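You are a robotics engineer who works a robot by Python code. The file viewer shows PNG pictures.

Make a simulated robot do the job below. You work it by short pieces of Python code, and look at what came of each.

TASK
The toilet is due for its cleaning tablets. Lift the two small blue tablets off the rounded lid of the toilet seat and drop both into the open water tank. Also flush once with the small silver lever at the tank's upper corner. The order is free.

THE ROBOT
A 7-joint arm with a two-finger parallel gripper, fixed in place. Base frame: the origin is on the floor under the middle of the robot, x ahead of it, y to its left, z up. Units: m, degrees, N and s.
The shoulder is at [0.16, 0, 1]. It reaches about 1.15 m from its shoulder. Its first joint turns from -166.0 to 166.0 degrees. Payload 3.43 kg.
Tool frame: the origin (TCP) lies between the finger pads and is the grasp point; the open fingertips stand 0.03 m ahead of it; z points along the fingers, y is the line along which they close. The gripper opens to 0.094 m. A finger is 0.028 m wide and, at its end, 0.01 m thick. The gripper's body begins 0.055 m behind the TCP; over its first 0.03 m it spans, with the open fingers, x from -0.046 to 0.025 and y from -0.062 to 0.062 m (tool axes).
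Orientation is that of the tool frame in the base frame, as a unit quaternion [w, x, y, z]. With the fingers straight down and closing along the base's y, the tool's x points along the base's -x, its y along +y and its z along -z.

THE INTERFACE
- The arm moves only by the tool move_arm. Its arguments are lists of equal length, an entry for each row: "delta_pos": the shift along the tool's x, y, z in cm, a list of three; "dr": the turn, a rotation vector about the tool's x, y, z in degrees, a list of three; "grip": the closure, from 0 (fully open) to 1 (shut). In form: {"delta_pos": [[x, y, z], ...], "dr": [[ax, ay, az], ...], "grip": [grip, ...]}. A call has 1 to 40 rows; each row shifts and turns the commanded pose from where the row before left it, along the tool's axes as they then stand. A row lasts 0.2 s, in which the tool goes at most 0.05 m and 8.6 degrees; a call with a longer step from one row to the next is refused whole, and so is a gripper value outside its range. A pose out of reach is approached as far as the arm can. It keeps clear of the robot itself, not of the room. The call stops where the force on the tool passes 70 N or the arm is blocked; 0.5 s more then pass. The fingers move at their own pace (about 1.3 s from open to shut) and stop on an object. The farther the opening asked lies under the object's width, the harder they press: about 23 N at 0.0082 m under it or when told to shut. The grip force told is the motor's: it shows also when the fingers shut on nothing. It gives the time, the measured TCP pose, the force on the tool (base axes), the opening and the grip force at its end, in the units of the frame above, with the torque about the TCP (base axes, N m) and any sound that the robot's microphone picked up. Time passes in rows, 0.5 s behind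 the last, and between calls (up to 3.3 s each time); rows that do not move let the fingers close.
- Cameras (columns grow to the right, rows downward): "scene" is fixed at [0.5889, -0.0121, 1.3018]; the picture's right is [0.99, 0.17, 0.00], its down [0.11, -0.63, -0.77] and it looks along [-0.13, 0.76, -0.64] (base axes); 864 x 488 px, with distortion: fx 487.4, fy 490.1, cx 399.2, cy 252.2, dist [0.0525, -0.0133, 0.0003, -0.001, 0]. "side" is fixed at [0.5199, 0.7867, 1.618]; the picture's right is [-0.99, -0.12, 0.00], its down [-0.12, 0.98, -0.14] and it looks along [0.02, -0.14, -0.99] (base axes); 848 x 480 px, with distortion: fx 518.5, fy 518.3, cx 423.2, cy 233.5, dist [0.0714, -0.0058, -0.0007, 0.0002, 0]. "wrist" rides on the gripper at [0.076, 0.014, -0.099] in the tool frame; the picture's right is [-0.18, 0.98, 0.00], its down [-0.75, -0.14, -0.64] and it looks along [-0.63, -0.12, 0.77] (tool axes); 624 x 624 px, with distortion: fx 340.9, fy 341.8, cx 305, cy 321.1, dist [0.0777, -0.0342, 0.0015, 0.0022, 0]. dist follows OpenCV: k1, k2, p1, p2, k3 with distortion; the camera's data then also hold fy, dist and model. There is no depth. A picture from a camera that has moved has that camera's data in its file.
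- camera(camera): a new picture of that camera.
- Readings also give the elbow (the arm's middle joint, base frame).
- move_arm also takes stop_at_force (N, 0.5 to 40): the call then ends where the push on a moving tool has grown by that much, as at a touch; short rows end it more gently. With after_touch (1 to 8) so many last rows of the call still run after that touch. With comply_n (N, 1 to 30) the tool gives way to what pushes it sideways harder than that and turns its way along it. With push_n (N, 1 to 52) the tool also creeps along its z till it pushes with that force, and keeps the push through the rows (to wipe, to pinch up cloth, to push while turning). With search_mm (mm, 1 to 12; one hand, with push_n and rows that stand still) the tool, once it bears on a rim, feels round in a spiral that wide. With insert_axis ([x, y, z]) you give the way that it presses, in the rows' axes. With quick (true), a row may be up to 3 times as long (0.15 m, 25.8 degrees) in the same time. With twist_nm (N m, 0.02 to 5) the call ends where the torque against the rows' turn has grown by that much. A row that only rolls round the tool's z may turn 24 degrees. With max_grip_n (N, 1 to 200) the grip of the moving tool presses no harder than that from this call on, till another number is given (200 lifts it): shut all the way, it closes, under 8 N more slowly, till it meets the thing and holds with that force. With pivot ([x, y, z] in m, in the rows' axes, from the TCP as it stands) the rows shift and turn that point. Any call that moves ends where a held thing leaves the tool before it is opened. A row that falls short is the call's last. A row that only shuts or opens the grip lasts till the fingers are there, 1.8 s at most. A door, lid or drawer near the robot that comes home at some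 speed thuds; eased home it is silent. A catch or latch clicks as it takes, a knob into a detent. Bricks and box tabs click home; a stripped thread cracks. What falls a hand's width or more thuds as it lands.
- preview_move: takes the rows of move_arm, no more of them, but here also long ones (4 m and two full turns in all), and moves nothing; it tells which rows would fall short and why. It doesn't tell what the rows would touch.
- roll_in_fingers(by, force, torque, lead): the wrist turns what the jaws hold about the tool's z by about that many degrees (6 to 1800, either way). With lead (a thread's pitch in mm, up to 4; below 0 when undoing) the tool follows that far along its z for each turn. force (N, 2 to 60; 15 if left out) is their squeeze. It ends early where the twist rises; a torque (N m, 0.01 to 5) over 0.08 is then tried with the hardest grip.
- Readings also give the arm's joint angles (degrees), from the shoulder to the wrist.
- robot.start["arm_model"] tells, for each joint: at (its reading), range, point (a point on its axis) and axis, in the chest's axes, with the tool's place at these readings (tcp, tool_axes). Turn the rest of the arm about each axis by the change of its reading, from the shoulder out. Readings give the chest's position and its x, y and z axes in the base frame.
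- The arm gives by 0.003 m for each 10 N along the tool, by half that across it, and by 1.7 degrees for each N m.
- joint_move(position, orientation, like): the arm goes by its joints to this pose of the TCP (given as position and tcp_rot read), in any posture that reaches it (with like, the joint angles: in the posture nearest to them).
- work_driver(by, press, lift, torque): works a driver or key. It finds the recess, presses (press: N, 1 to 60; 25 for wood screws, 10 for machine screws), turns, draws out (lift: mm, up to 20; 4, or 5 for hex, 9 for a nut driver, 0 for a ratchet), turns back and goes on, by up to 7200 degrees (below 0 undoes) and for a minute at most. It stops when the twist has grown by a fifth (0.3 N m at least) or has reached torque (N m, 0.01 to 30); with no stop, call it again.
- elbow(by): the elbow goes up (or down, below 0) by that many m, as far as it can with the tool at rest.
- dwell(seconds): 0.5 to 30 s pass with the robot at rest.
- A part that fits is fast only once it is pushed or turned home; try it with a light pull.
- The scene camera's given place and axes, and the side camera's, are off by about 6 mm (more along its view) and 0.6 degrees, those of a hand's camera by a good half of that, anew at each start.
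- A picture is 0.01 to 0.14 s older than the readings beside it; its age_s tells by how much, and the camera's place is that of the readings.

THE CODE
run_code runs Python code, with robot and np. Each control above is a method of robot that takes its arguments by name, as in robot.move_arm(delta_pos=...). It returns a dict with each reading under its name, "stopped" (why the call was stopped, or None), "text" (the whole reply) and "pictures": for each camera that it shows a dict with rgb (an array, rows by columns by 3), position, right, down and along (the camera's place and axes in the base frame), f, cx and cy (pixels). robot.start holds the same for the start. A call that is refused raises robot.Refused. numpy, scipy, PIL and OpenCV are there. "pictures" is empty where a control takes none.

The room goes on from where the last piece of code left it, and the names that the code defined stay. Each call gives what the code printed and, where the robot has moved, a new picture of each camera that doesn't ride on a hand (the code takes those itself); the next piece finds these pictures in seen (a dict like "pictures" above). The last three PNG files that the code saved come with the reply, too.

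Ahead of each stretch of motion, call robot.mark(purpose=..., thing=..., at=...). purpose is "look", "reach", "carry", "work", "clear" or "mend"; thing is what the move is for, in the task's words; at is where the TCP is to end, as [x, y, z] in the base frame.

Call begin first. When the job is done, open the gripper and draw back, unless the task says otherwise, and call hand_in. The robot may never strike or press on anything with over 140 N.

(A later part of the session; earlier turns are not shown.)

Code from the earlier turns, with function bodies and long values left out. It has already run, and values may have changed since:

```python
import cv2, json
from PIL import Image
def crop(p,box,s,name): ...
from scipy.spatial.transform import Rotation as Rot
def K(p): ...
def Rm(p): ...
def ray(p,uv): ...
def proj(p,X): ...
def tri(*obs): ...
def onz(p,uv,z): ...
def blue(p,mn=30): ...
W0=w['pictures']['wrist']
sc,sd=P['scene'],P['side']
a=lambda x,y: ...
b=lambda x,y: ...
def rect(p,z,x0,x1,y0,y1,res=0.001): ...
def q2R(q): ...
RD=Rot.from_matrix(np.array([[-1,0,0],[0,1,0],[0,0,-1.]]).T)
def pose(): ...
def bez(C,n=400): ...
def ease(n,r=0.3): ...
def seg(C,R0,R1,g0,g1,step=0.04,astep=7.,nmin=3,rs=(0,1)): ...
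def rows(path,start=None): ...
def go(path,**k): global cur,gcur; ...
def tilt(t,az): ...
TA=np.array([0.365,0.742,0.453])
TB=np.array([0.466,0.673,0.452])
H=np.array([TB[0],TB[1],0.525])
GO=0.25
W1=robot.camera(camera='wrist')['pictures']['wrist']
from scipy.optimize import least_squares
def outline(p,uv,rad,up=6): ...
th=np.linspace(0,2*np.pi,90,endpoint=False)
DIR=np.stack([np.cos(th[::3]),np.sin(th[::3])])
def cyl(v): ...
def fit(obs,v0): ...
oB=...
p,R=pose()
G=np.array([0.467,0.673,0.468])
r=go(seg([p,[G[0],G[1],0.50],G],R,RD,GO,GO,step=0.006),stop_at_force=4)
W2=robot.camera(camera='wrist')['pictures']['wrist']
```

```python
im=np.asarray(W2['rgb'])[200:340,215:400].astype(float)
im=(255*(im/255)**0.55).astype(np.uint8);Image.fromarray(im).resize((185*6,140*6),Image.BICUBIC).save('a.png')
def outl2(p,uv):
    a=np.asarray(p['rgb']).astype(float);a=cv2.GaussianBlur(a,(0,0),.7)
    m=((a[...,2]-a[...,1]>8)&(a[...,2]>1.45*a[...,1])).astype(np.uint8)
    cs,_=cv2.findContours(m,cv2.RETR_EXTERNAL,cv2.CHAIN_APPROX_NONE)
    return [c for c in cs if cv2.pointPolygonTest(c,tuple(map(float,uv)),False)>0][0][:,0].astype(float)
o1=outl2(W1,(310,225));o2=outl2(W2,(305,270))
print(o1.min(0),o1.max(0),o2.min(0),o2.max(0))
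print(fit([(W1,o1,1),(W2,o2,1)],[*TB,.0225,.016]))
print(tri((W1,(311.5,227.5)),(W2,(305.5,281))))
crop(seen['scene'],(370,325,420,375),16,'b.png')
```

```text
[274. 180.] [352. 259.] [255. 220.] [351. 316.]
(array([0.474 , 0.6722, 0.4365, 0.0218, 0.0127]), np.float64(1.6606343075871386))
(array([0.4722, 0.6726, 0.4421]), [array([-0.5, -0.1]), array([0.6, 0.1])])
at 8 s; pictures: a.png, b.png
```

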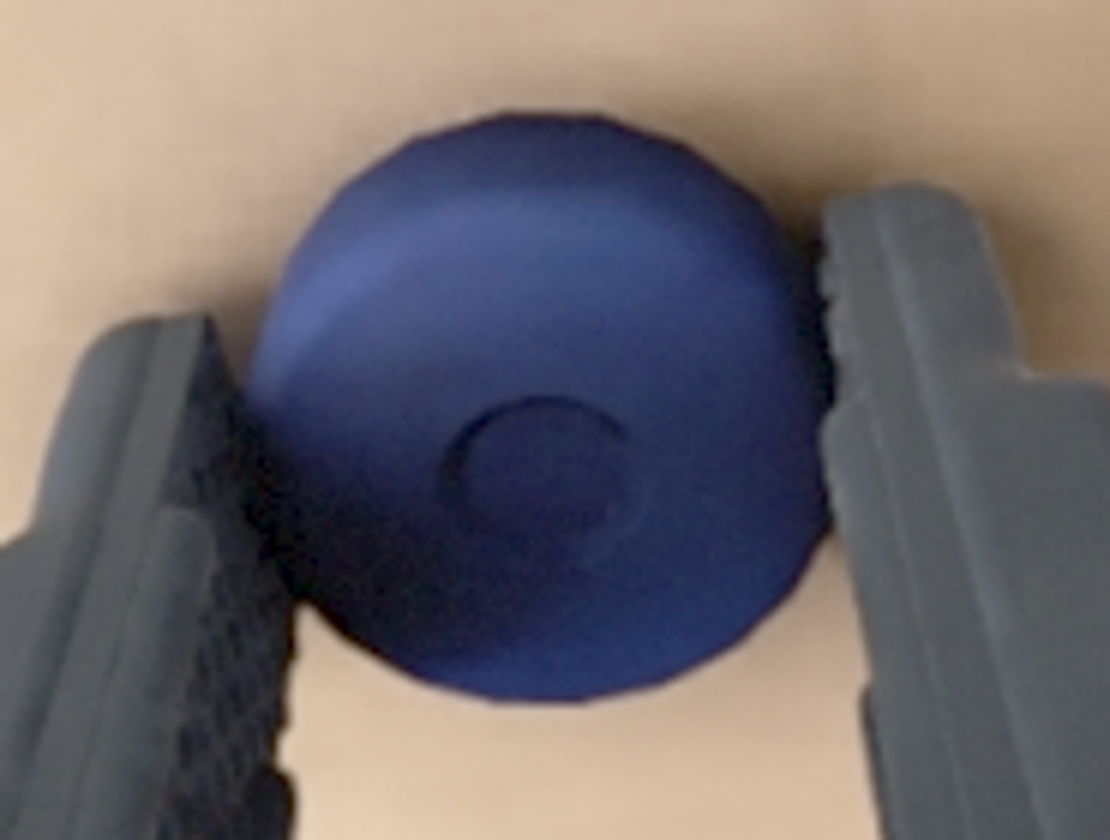

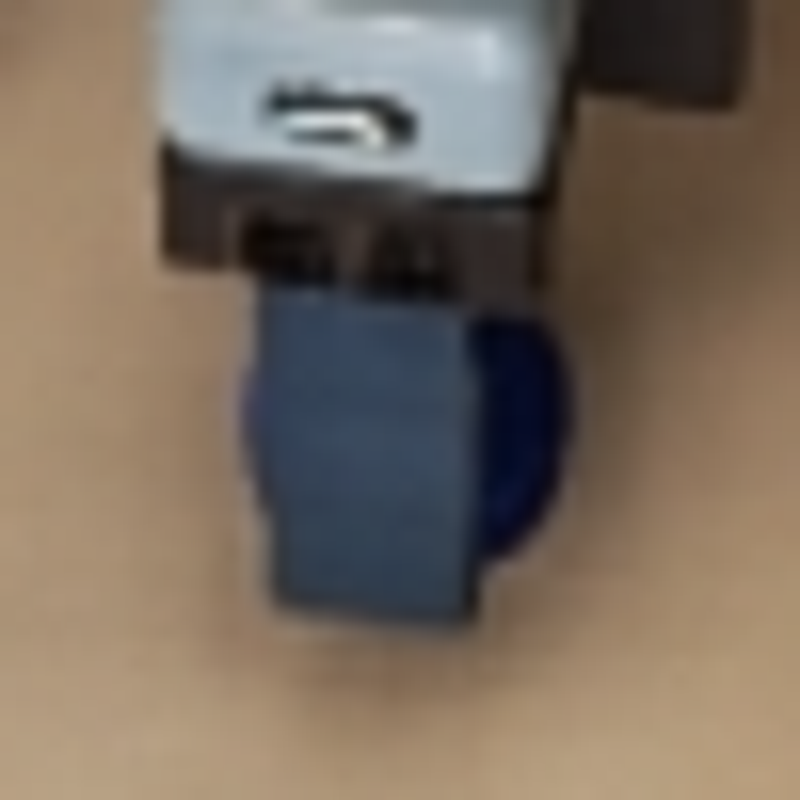

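```python
p,R=pose()
G=np.array([0.471,0.6735,0.461])
robot.mark(purpose='mend',thing='first blue tablet',at=G.tolist())
g=0.40
r=go([(p,R,g)]+seg([p,G],R,RD,g,g,step=0.004),stop_at_force=4)
print(r['stopped'])
if r['stopped'] is None and r['contact_force'][2]<2.5:
    cur=robot.move_arm(delta_pos=[[0,0,0]],dr=[[0,0,0]],grip=[1],max_grip_n=15);print(cur['text'])
W3=robot.camera(camera='wrist')['pictures']['wrist']
def gam(p,box,s,name,g=.55):
    im=np.asarray(p['rgb'])[box[1]:box[3],box[0]:box[2]].astype(float)
    im=(255*(im/255)**g).astype(np.uint8);Image.fromarray(im).resize((im.shape[1]*s,im.shape[0]*s),Image.BICUBIC).save(name)
gam(W3,(215,200,400,360),6,'a.png')
```

```text
clock: 10.1
position: [0.4707, 0.6744, 0.4623]
tcp_rot: [-0.002, 0.001, 1.0, -0.002]
contact_force: [0.2, -0.3, 1.3]
moment: [-0.05, 0.0, -0.01]
width: 0.0563
finger_force: 0.7
joint angles: [-63.0, 80.6, 3.7, 71.6, -7.5, 28.3, 70.3]
elbow: [0.3873, 0.4445, 1.0376]
joints allow a turn about the tool's z of: [140.0, -280.0]
chest position: [0.161, 0.0, 0.9982]
chest axes: [[1.0, 0.0, -0.0006], [0.0, 1.0, -0.0001], [0.0006, 0.0001, 1.0]]
stopped in row 4: the force on the tool changed by as much as was asked; the commanded pose now lies on the row's line, as far along as the tool got
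stopped in row 4: the force on the tool changed by as much as was asked; the commanded pose now lies on the row's line, as far along as the tool got
at 10 s; pictures: scene, side, a.png
```

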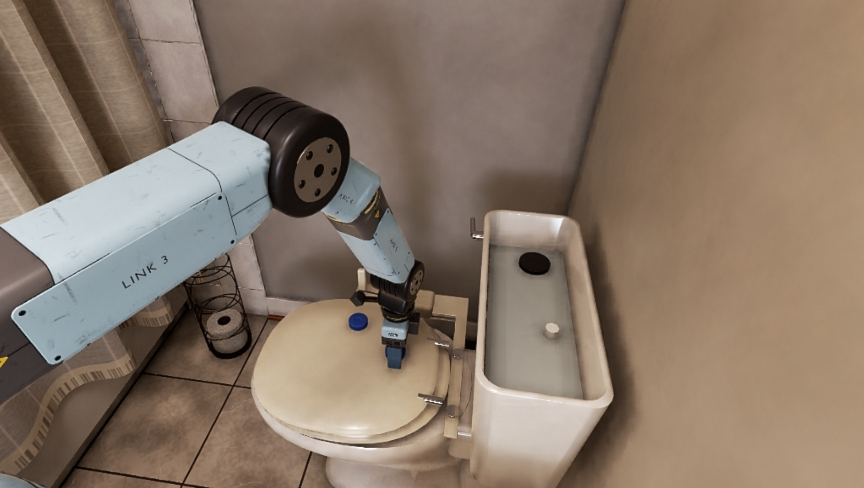

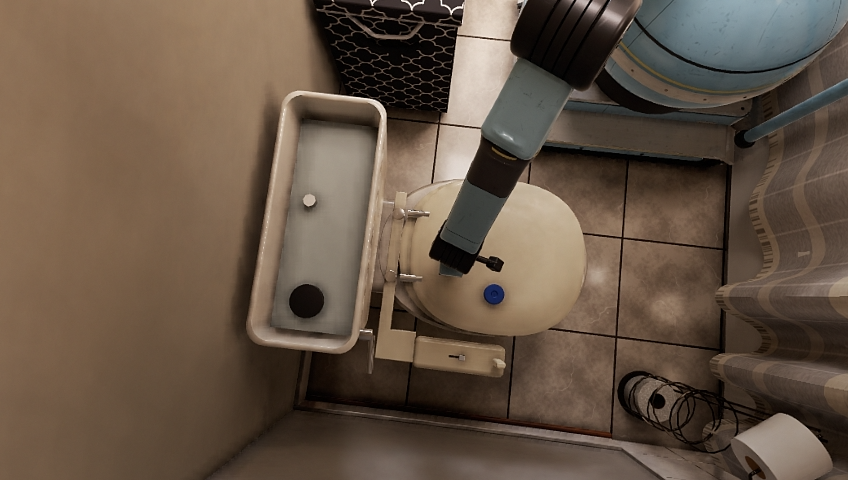

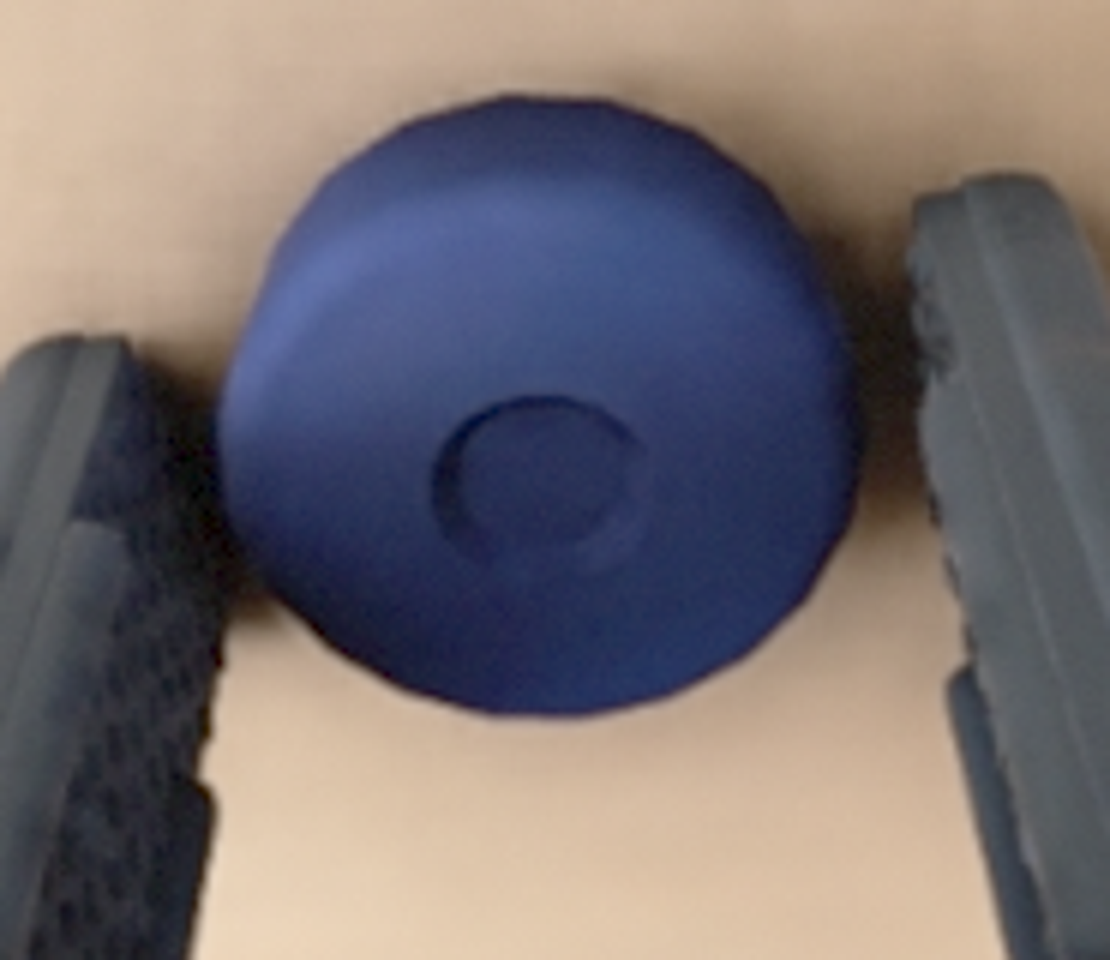

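```python
robot.mark(purpose='reach',thing='first blue tablet',at=[0.471,0.674,0.463])
cur=robot.move_arm(delta_pos=[[0,0,-0.1],[0,0,0]],dr=[[0,0,0]]*2,grip=[0.4,1],max_grip_n=15);print(cur['text'])
assert 0.040<cur['width']<0.048
p,R=pose()
D1=np.array([0.72,0.535,0.68])
C=[p,p+[0,0,.25],[.47,.66,.89],[D1[0],D1[1],.91],D1]
b_=bez(C);m=(b_[:,0]>.59)&(b_[:,0]<.68);print('min tip z over rim',b_[m,2].min()-.03,b_[:,2].max())
assert b_[m,2].min()-.03>0.735
robot.mark(purpose='carry',thing='first blue tablet',at=D1.tolist())
go(seg(C,R,RD,1,1,step=0.04))
W4=robot.camera(camera='wrist')['pictures']['wrist'];Image.fromarray(W4['rgb']).save('c.png')
```

```text
clock: 11.6
position: [0.4705, 0.6736, 0.4627]
tcp_rot: [0.001, 0.0, 1.0, -0.002]
contact_force: [0.4, -0.3, -0.5]
moment: [0.05, -0.02, -0.01]
width: 0.0444
finger_force: 12.8
joint angles: [-63.4, 80.4, 3.3, 71.8, -7.5, 28.0, 70.5]
elbow: [0.3806, 0.4476, 1.0418]
joints allow a turn about the tool's z of: [140.0, -280.0]
chest position: [0.1611, 0.0, 0.9981]
chest axes: [[1.0, 0.0, -0.0007], [0.0, 1.0, -0.0001], [0.0007, 0.0001, 1.0]]
min tip z over rim 0.7723858419536848 0.834030241308073
clock: 16.3
position: [0.7202, 0.5339, 0.6803]
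tcp_rot: [0.0, 0.005, 1.0, 0.002]
contact_force: [0.3, -0.6, 0.5]
moment: [-0.02, -0.02, 0.0]
width: 0.0444
finger_force: 12.9
joint angles: [-40.4, 61.6, 5.4, 79.0, -7.0, 39.5, 48.9]
elbow: [0.5047, 0.3002, 1.1986]
joints allow a turn about the tool's z of: [160.0, -250.0]
chest position: [0.1613, 0.0001, 0.9981]
chest axes: [[1.0, 0.0, -0.0009], [0.0, 1.0, -0.0001], [0.0009, 0.0001, 1.0]]
at 16 s; pictures: scene, side, c.png
```

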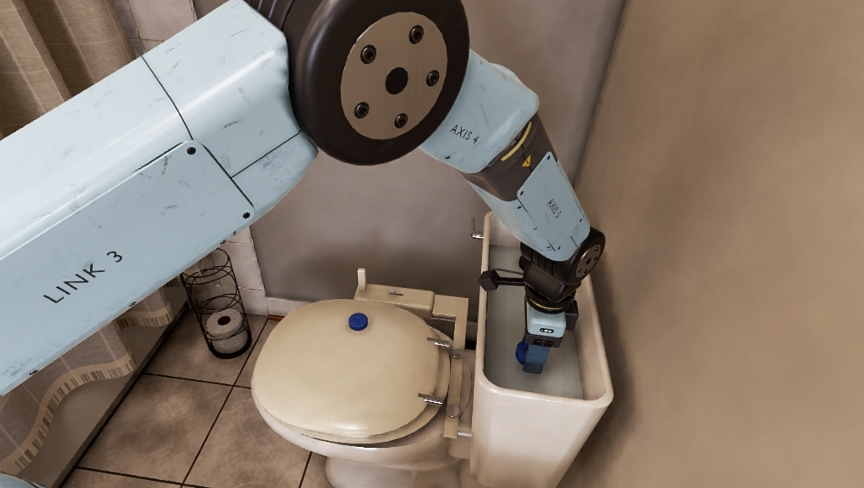

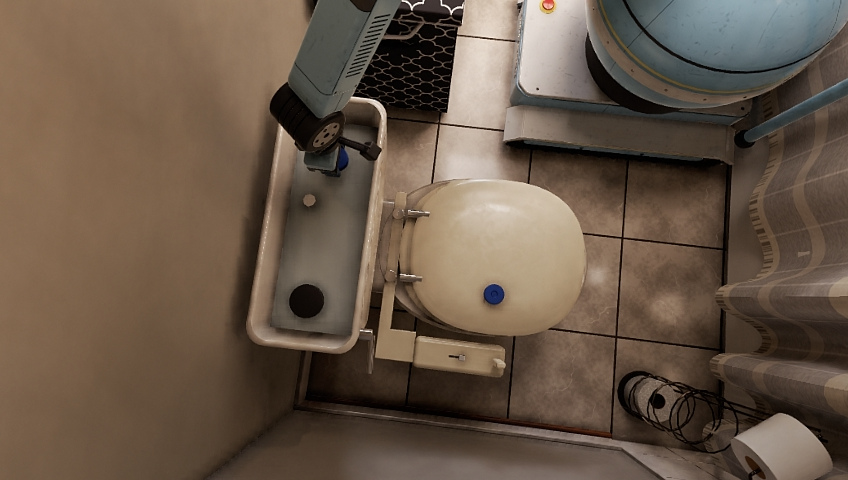

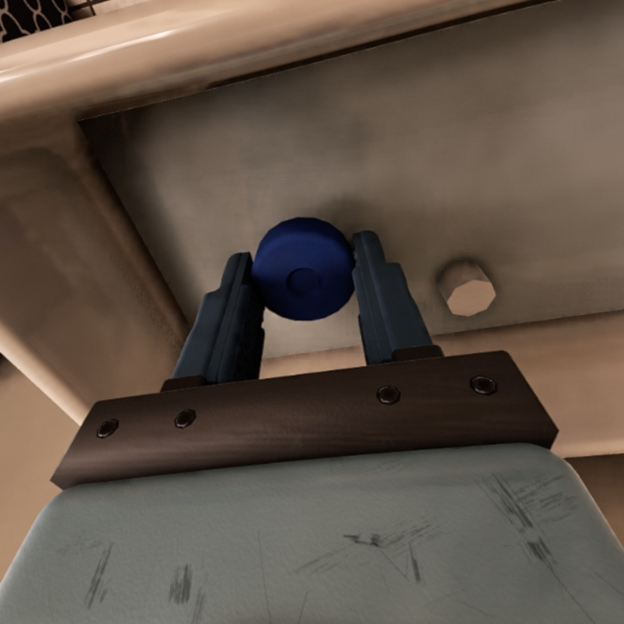

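```python
p,R=pose()
robot.mark(purpose='clear',thing='first blue tablet',at=p.tolist())
cur=robot.move_arm(delta_pos=[[0,0,0]],dr=[[0,0,0]],grip=[GO]);print(cur['text'])
W5=robot.camera(camera='wrist')['pictures']['wrist'];Image.fromarray(W5['rgb']).save('b.png')
assert cur['width']>0.06
p,R=pose()
H=np.array([0.369,0.743,0.515])
C=[p,p+[0,0,.22],[.42,.72,.86],H+[0,0,.18],H]
b_=bez(C);m=(b_[:,0]>.57)&(b_[:,0]<.68);print('min tip z over rim',b_[m,2].min()-.03,b_[:,2].max())
assert b_[m,2].min()-.03>0.735
robot.mark(purpose='reach',thing='second blue tablet',at=[0.369,0.743,0.463])
go(seg(C,R,RD,GO,GO,step=0.045))
W6=robot.camera(camera='wrist')['pictures']['wrist'];Image.fromarray(W6['rgb']).save('c.png')
```

```text
clock: 17.3
position: [0.72, 0.5339, 0.6807]
tcp_rot: [-0.001, 0.001, 1.0, 0.003]
contact_force: [-0.2, 0.0, 0.3]
mean force: [0.04, -0.02, -0.32]
moment: [0.01, 0.04, 0.01]
width: 0.0704
finger_force: 0.1
joint angles: [-40.4, 61.5, 5.4, 79.1, -7.1, 39.6, 48.6]
elbow: [0.5086, 0.2996, 1.2]
joints allow a turn about the tool's z of: [160.0, -250.0]
chest position: [0.1612, 0.0, 0.9981]
chest axes: [[1.0, 0.0, -0.0008], [0.0, 1.0, -0.0001], [0.0008, 0.0001, 1.0]]
heard: thud
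min tip z over rim 0.7569253684238861 0.8201609559631449
clock: 21.6
position: [0.3688, 0.743, 0.5129]
tcp_rot: [-0.001, 0.001, 1.0, 0.0]
contact_force: [-0.1, 0.2, -1.0]
moment: [0.0, -0.01, -0.03]
width: 0.0704
finger_force: 0.1
joint angles: [-72.4, 77.4, 3.4, 69.7, -5.8, 33.1, 78.1]
elbow: [0.3061, 0.4765, 1.0675]
joints allow a turn about the tool's z of: [130.0, -280.0]
chest position: [0.161, 0.0001, 0.9982]
chest axes: [[1.0, 0.0, -0.0006], [0.0, 1.0, -0.0002], [0.0006, 0.0002, 1.0]]
at 22 s; pictures: scene, side, b.png, c.png
```

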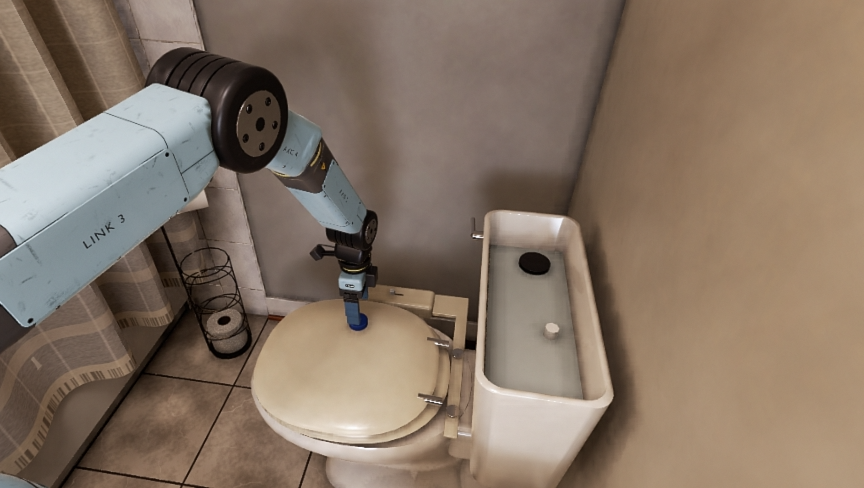

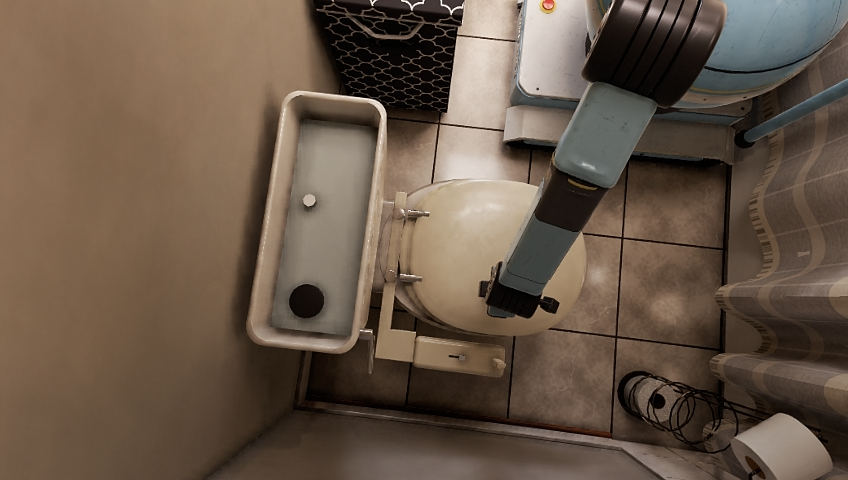

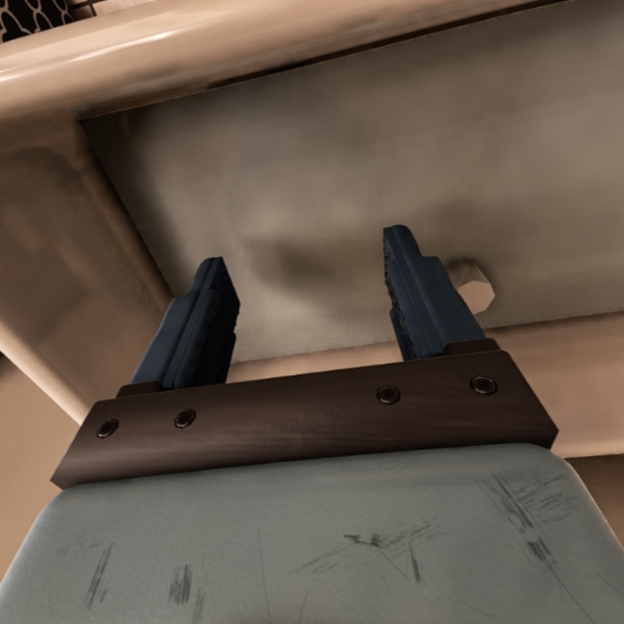

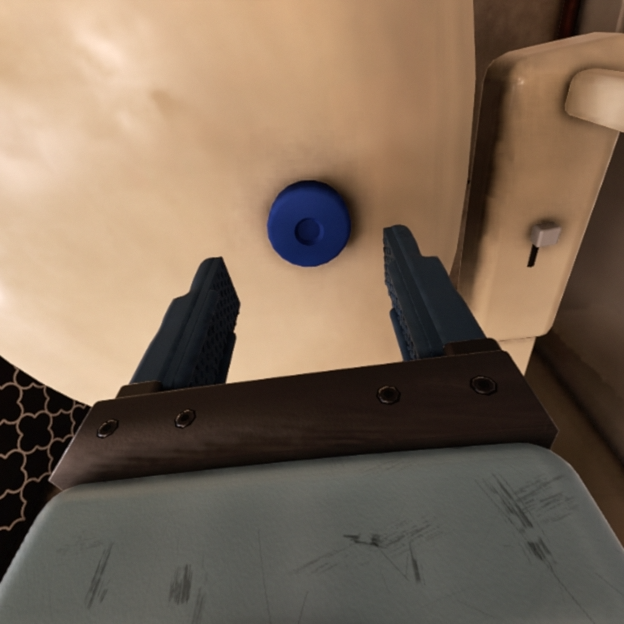

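```python
def fit1(p,o,X0,r=.0218,h=.0115,tl=False):
    def f(v):
        vv=[*v[:3],r,h]+(list(v[3:]) if tl else [])
        return (proj(p,cyl(np.array(vv)))@DIR).max(0)-(o@DIR).max(0)
    s=least_squares(f,list(X0)+([0,0] if tl else []),x_scale=.001);return s.x.round(4),np.sqrt(np.mean(s.fun**2)).round(2)
o6=outl2(W6,(309,225))
for tl in (False,True):
    print('B',fit1(W1,o1,TB,tl=tl),'A',fit1(W6,o6,TA,tl=tl))
print(o6.min(0),o6.max(0))
gam(W6,(220,160,420,300),6,'a.png',.7)
```

```text
B (array([0.473 , 0.6732, 0.4387]), np.float64(0.51)) A (array([0.3724, 0.743 , 0.4392]), np.float64(0.5))
B (array([ 0.4732,  0.6734,  0.4399, -0.0265,  0.0893]), np.float64(0.4)) A (array([0.3726, 0.743 , 0.4406, 0.0206, 0.1021]), np.float64(0.33))
[268. 182.] [350. 265.]
at 22 s; pictures: a.png
```

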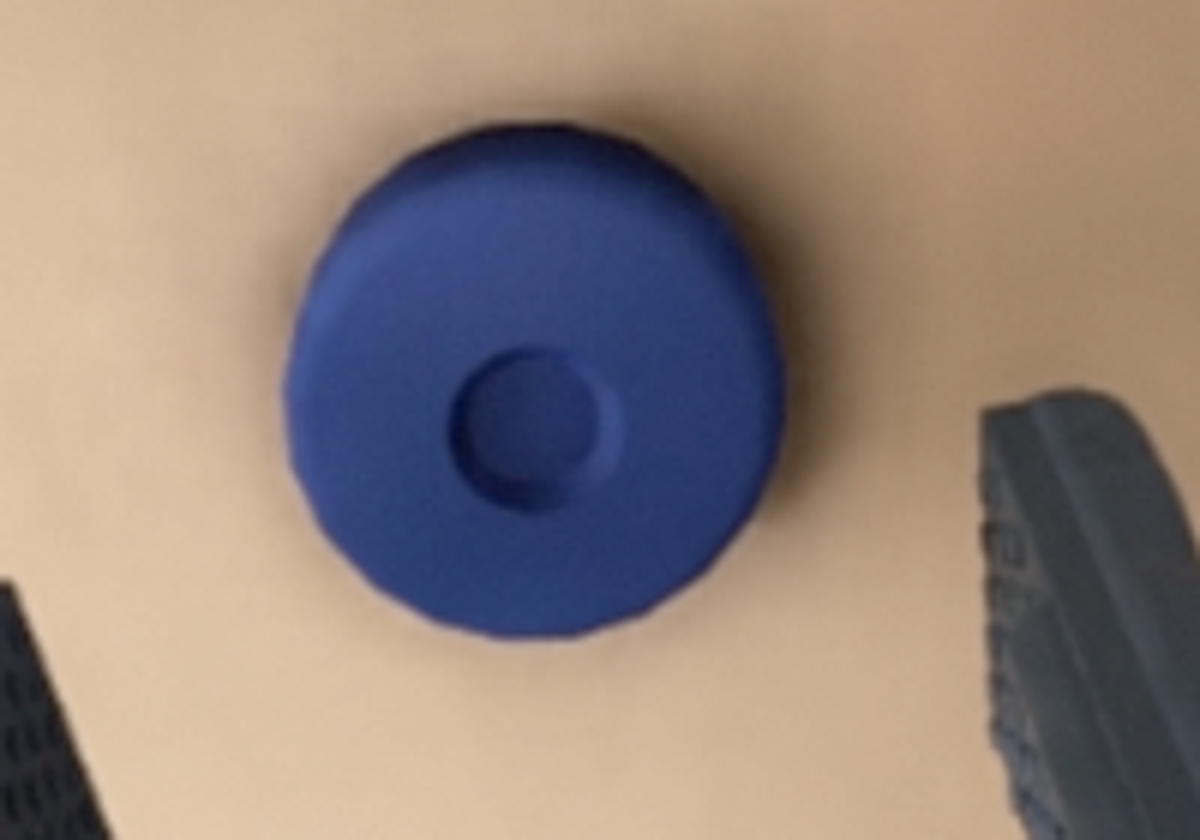

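```python
p,R=pose()
G=np.array([0.3707,0.7432,0.463])
robot.mark(purpose='reach',thing='second blue tablet',at=G.tolist())
r=go(seg([p,[G[0],G[1],0.49],G],R,RD,GO,0.33,step=0.006),stop_at_force=3)
if r['contact_force'][2]<2.5 and r['position'][2]<0.466:
    cur=robot.move_arm(delta_pos=[[0,0,0]],dr=[[0,0,0]],grip=[1],max_grip_n=15);print(cur['text'])
W7=robot.camera(camera='wrist')['pictures']['wrist'];gam(W7,(215,200,400,360),6,'a.png')
```

```text
clock: 24.5
position: [0.3715, 0.7433, 0.4627]
tcp_rot: [0.002, 0.001, 1.0, 0.001]
contact_force: [0.1, 0.6, -0.5]
moment: [0.03, 0.01, -0.01]
width: 0.0642
finger_force: 0.0
joint angles: [-72.7, 82.7, 2.8, 65.2, -5.6, 32.1, 78.0]
elbow: [0.3086, 0.4767, 1.0217]
joints allow a turn about the tool's z of: [130.0, -280.0]
chest position: [0.161, 0.0, 0.9982]
chest axes: [[1.0, 0.0, -0.0006], [0.0, 1.0, -0.0001], [0.0006, 0.0001, 1.0]]
clock: 25.9
position: [0.3715, 0.7436, 0.4624]
tcp_rot: [0.001, 0.001, 1.0, 0.0]
contact_force: [-0.9, 0.0, 0.8]
mean force: [0.02, 0.08, 0.09]
moment: [-0.04, -0.02, 0.0]
width: 0.0444
finger_force: 13.2
joint angles: [-72.6, 82.7, 2.9, 65.0, -5.6, 32.3, 77.9]
elbow: [0.3067, 0.4776, 1.0214]
joints allow a turn about the tool's z of: [130.0, -280.0]
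chest position: [0.161, 0.0, 0.9982]
chest axes: [[1.0, 0.0, -0.0006], [0.0, 1.0, -0.0001], [0.0006, 0.0001, 1.0]]
at 26 s; pictures: scene, side, a.png
```

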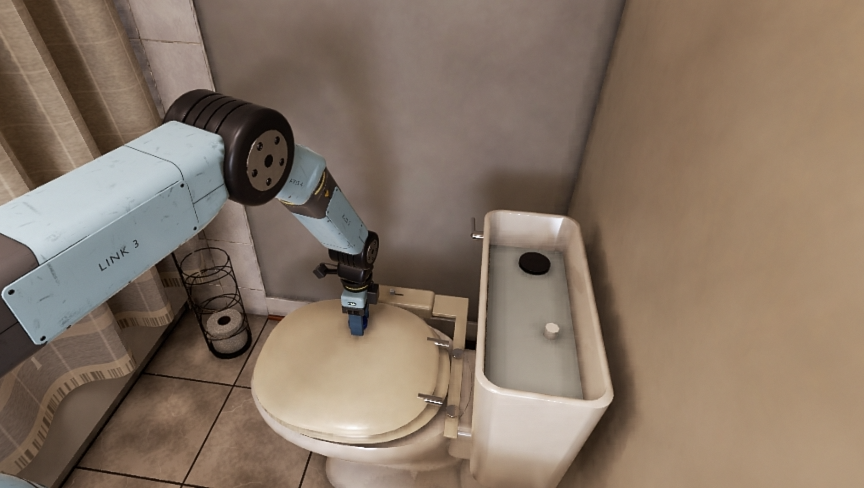

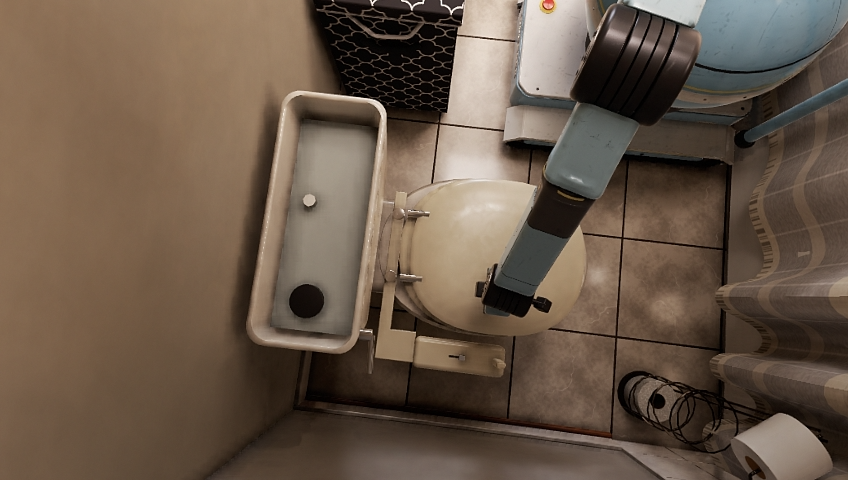

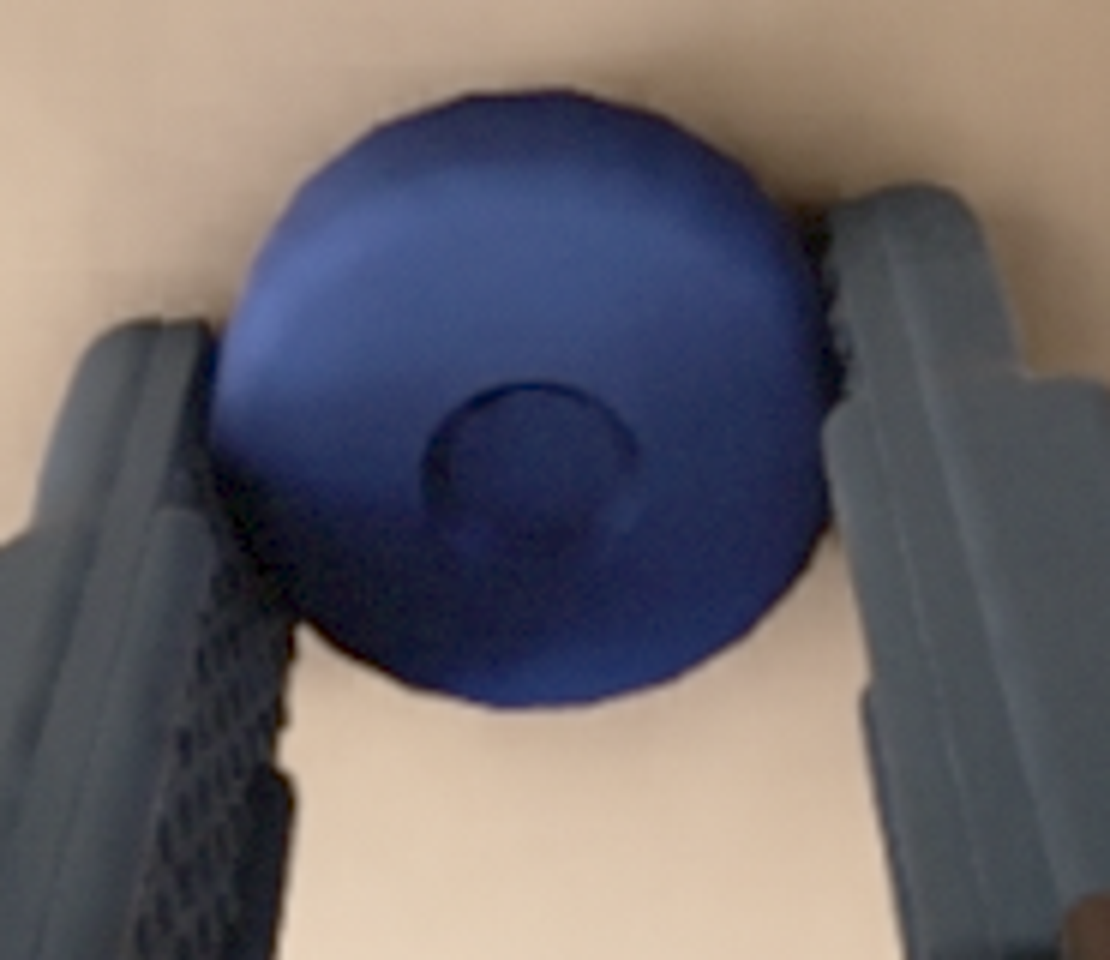

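```python
p,R=pose()
D2=np.array([0.712,0.695,0.68])
C=[p,p+[0,0,.22],[.43,.735,.88],[D2[0],D2[1],.91],D2]
b_=bez(C);m=(b_[:,0]>.59)&(b_[:,0]<.68);print('min tip z over rim',b_[m,2].min()-.03,b_[:,2].max())
assert b_[m,2].min()-.03>0.735
robot.mark(purpose='carry',thing='second blue tablet',at=D2.tolist())
go(seg(C,R,RD,1,1,step=0.042))
W8=robot.camera(camera='wrist')['pictures']['wrist'];Image.fromarray(W8['rgb']).save('c.png')
```

```text
min tip z over rim 0.7555393379648104 0.8277003538128631
clock: 30.3
position: [0.7108, 0.6954, 0.6805]
tcp_rot: [0.0, -0.003, 1.0, -0.001]
contact_force: [-0.7, -0.5, -1.1]
moment: [0.0, -0.02, -0.02]
width: 0.0444
finger_force: 13.7
joint angles: [-49.9, 75.1, 4.6, 47.3, -5.3, 57.8, 53.6]
elbow: [0.4764, 0.3834, 1.0879]
joints allow a turn about the tool's z of: [130.0, -240.0]
chest position: [0.1613, 0.0001, 0.9981]
chest axes: [[1.0, 0.0, -0.0009], [0.0, 1.0, -0.0002], [0.0009, 0.0002, 1.0]]
at 30 s; pictures: scene, side, c.png
```

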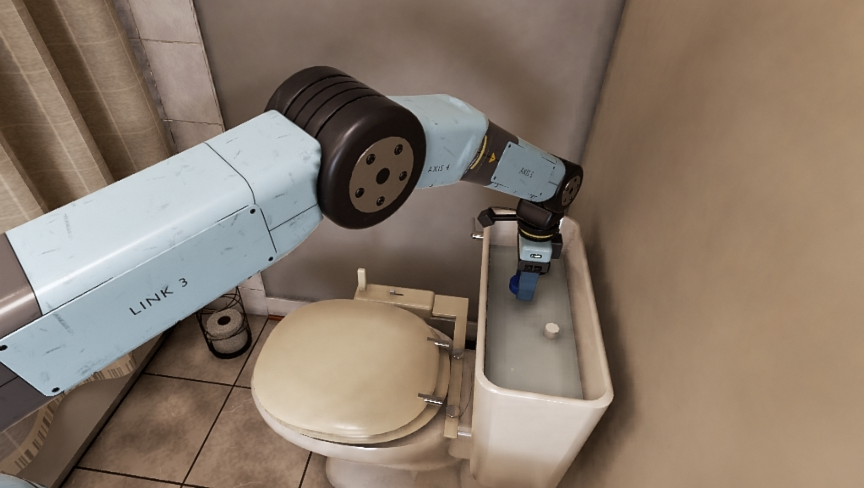

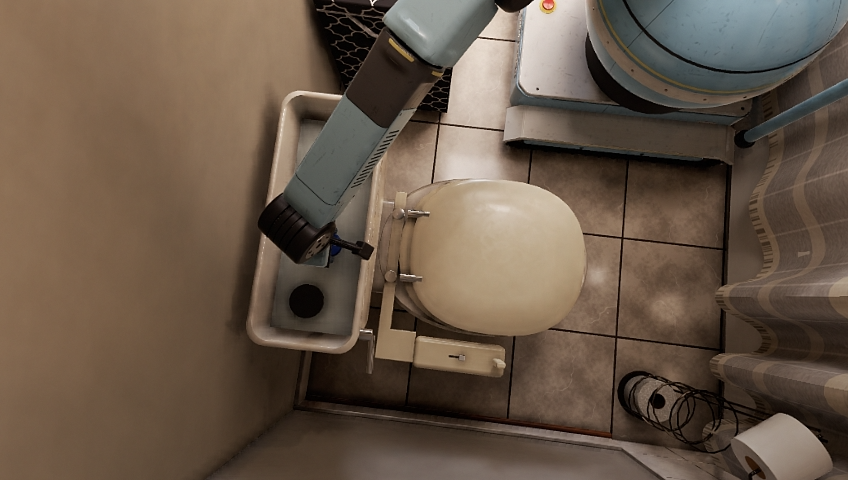

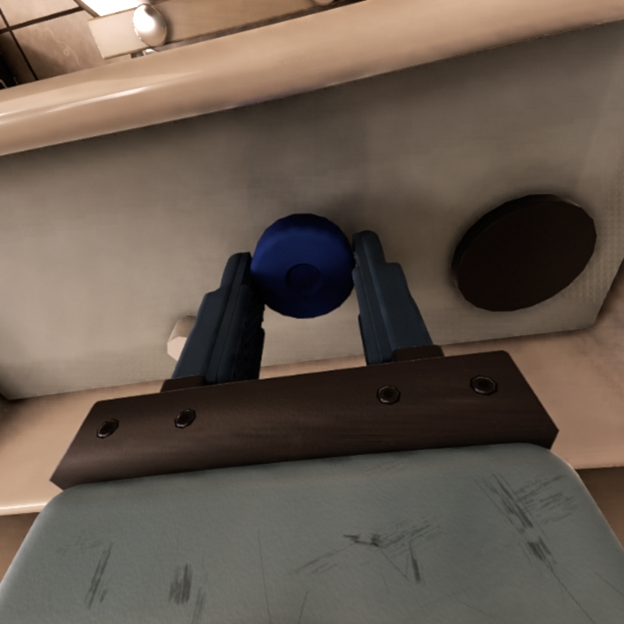

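```python
p,R=pose()
robot.mark(purpose='clear',thing='second blue tablet',at=p.tolist())
cur=robot.move_arm(delta_pos=[[0,0,0]],dr=[[0,0,0]],grip=[0.33]);print(cur['text'])
W9=robot.camera(camera='wrist')['pictures']['wrist'];Image.fromarray(W9['rgb']).save('c.png')
print('pipe',tri((W4,(471,298)),(sd,b(317,80)),(sc,a(929,551))))
def box(x,y,z,n=5): return np.array(np.meshgrid(np.linspace(*x,n),np.linspace(*y,n),np.linspace(*z,n))).reshape(3,-1).T
def hand(wd): return np.r_[box((-.014,.014),(-wd/2-.011,wd/2+.011),(.01,.03)),box((-.014,.014),(-wd/2-.018,wd/2+.018),(-.055,.01)),box((-.046,.025),(-.062,.062),(-.085,-.055)),box((-.065,.04),(-.062,.062),(-.25,-.085)),box((.055,.105),(-.01,.04),(-.135,-.08))]
def tankd(X):
    q=np.abs(X[:,:2]-[.722,.654])-(np.array([.096,.234])-.035)
    d2=np.linalg.norm(np.maximum(q,0),axis=1)+np.minimum(q.max(1),0)-.035
    d2=np.abs(d2+.009)-.009
    return np.hypot(np.maximum(d2,0),np.maximum(X[:,2]-.698,0)).min()
RL=tilt(55,30);EO=np.array([.012,0,.03])
tcpE=lambda E:np.array(E)-RL.apply(EO)
p,R=pose()
HL=tcpE([.604,.905,.682])
pathL=seg([p,p+[0,0,.15],[.60,.84,.86],HL+[0,0,.08],HL],R,RL,.33,1,step=.035,astep=7,rs=(.12,.9))
pathL=[(q,Q,.33 if i<4 else 1) for i,(q,Q,g) in enumerate(pathL)]
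print([round(tankd(q+Q.apply(hand(.064 if i<10 else 0))),3) for i,(q,Q,g) in enumerate(pathL)])
print([round(tankd(tcpE([.607,.85+.055*np.cos(t),.651-.055*np.sin(t)])+RL.apply(hand(0))),3) for t in np.radians([0,15,30,45,55])])
print(robot.preview_move(**rows(pathL+[(tcpE([.607,.89,.60]),RL,1)]))['text'])
```

```text
clock: 31.1
position: [0.7101, 0.6971, 0.6803]
tcp_rot: [0.0, -0.003, 1.0, -0.001]
contact_force: [-0.1, 0.7, 0.0]
mean force: [-0.04, -0.25, -0.38]
moment: [0.0, 0.02, 0.0]
width: 0.0633
finger_force: 0.0
joint angles: [-49.9, 75.0, 4.7, 47.5, -5.3, 57.8, 53.6]
elbow: [0.4743, 0.3795, 1.0856]
joints allow a turn about the tool's z of: [130.0, -240.0]
chest position: [0.1612, 0.0, 0.9981]
chest axes: [[1.0, 0.0, -0.0008], [0.0, 1.0, -0.0001], [0.0008, 0.0001, 1.0]]
heard: thud
pipe (array([0.7594, 0.6125, 0.6399]), [array([6.4, 3.1]), array([ 0.7, -0.2]), array([-0. ,  1.4])])
[np.float64(0.052), np.float64(0.051), np.float64(0.048), np.float64(0.048), np.float64(0.058), np.float64(0.07), np.float64(0.078), np.float64(0.081), np.float64(0.079), np.float64(0.069), np.float64(0.053), np.float64(0.037), np.float64(0.031), np.float64(0.029), np.float64(0.029)]
[np.float64(0.023), np.float64(0.022), np.float64(0.019), np.float64(0.014), np.float64(0.009)]
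every row is in reach
at 31 s; pictures: scene, side, c.png
```

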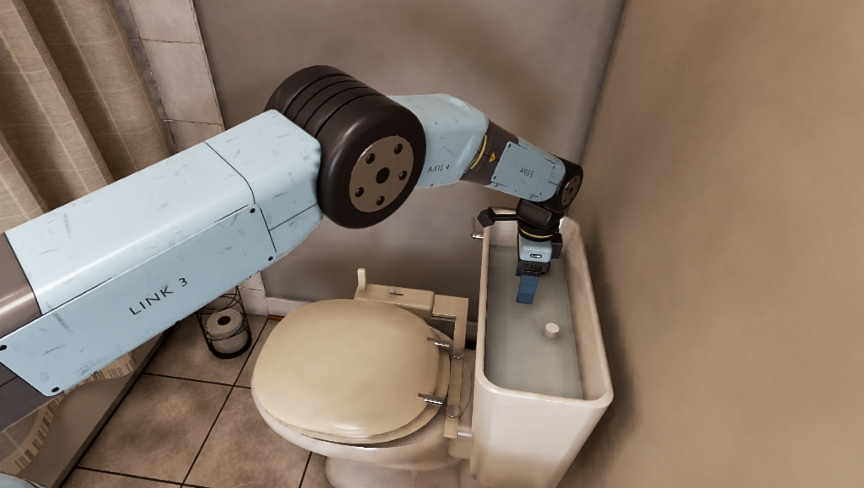

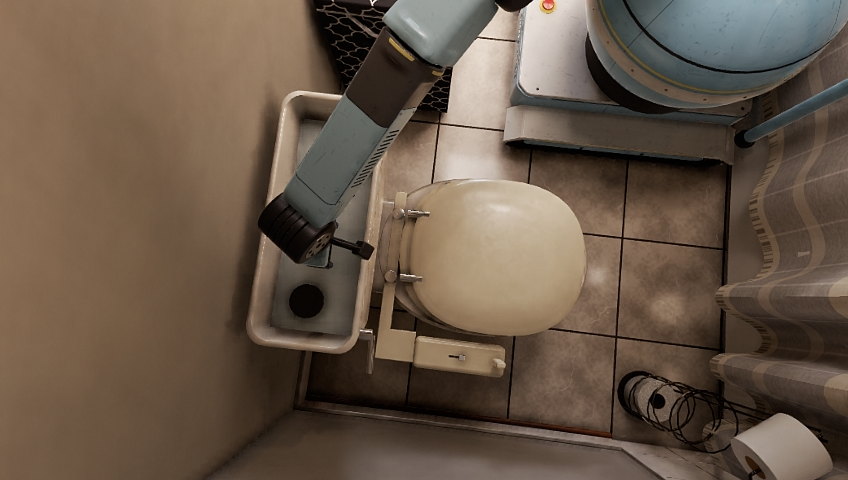

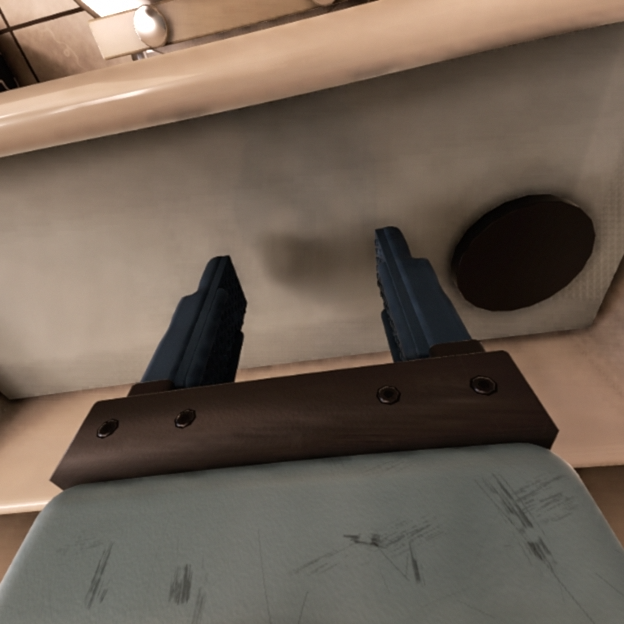

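```python
pathL=seg([p,p+[0,0,.15],[.59,.84,.86],HL+[0,0,.08],HL],R,RL,.33,1,step=.03,astep=6,rs=(.12,.9))
pathL=[(q,Q,.33 if i<4 else 1) for i,(q,Q,g) in enumerate(pathL)]
robot.mark(purpose='reach',thing='small silver flush lever',at=tcpE([.606,.905,.65]).round(4).tolist())
go(pathL)
W10=robot.camera(camera='wrist')['pictures']['wrist'];Image.fromarray(W10['rgb']).save('c.png')
p,R=pose();print('edge',p+R.apply(EO))
print(proj(W10,[[.6016,.9183,.6471],[.6073,.8491,.6519],p+R.apply(EO)]))
```

```text
clock: 35.0
position: [0.5899, 0.8946, 0.709]
tcp_rot: [0.445, -0.227, 0.858, 0.12]
contact_force: [0.5, -0.6, -1.0]
moment: [0.01, 0.02, -0.01]
width: 0.0
finger_force: 17.0
joint angles: [-86.2, 81.0, -37.5, 54.4, -31.7, 16.7, 89.2]
elbow: [0.2183, 0.4964, 1.0428]
joints allow a turn about the tool's z of: [140.0, -280.0]
chest position: [0.1609, 0.0001, 0.9982]
chest axes: [[1.0, 0.0, -0.0006], [0.0, 1.0, -0.0002], [0.0006, 0.0002, 1.0]]
edge [0.60516028 0.90344467 0.68192795]
[[323.81469334 153.03944801]
 [144.14792329 169.91761034]
 [300.9469695  243.13941947]]
at 35 s; pictures: scene, side, c.png
```

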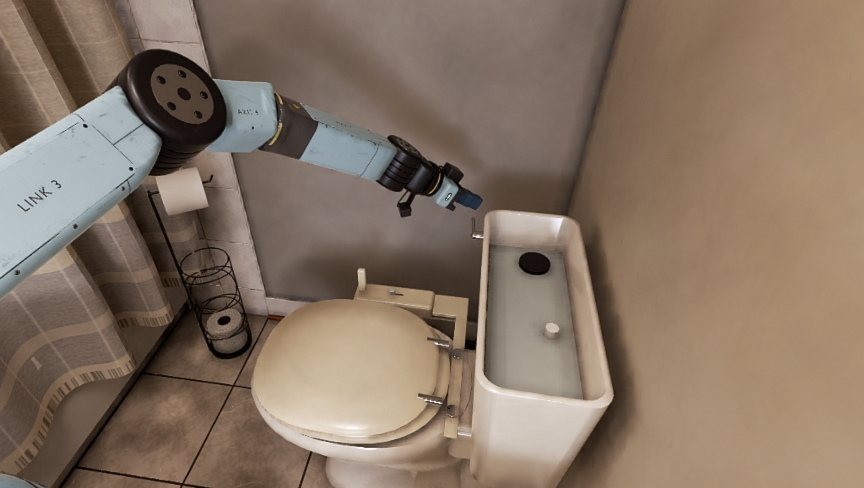

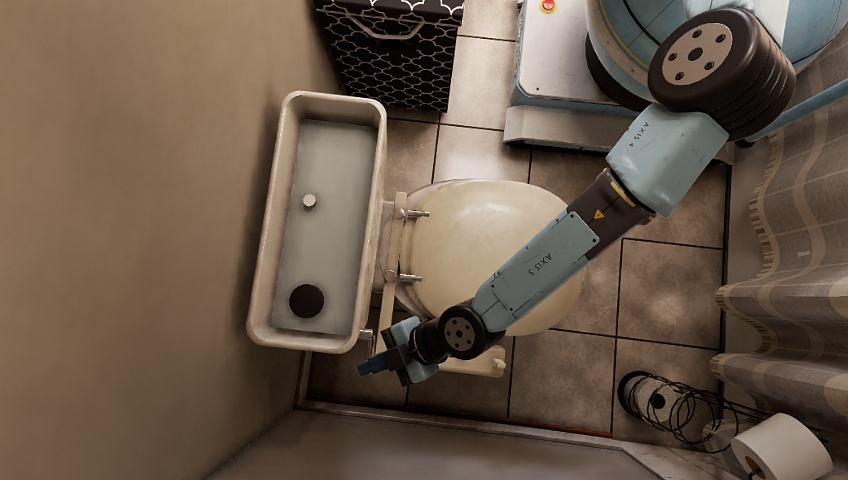

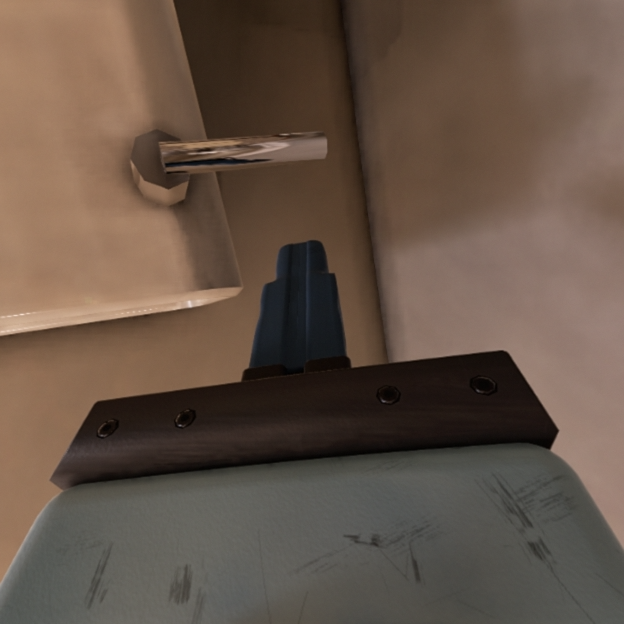

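```python
c=lambda x,y:(340+(x+.5)/14-.5,315+(y+.5)/14-.5)
print('tip',tri((W10,(326,145.5)),(sd,c(412,825))))
print('rod root',tri((W10,(163,157.5)),(sd,c(445,285))))
print('hub',tri((W10,(156,160)),(sd,c(455,280))))
sd2=seen['side'];sc2=seen['scene']
pts=np.array([p+R.apply([x,y,.03]) for x in(-.012,.012) for y in(-.01,.01)])
for cam,bx,nm in ((sd2,(340,315,420,395),'a.png'),(sc2,(440,175,510,245),'b.png')):
    im=np.array(Image.fromarray(cam['rgb']).crop(bx).resize(((bx[2]-bx[0])*12,(bx[3]-bx[1])*12),Image.BICUBIC))
    im=(255*(im/255)**.65).astype(np.uint8)
    for u in proj(cam,pts): cv2.circle(im,(int((u[0]-bx[0]+.5)*12),int((u[1]-bx[1]+.5)*12)),4,(255,0,0),-1)
    Image.fromarray(im).save(nm)
```

```text
tip (array([0.6034, 0.9204, 0.6433]), [array([-1.1,  0.1]), array([0.1, 0.3])])
rod root (array([0.608 , 0.8537, 0.6472]), [array([-7.4, -0.4]), array([-0.1,  1.4])])
hub (array([0.6067, 0.8519, 0.6486]), [array([-5. , -0.3]), array([-0.1,  0.9])])
at 35 s; pictures: a.png, b.png
```

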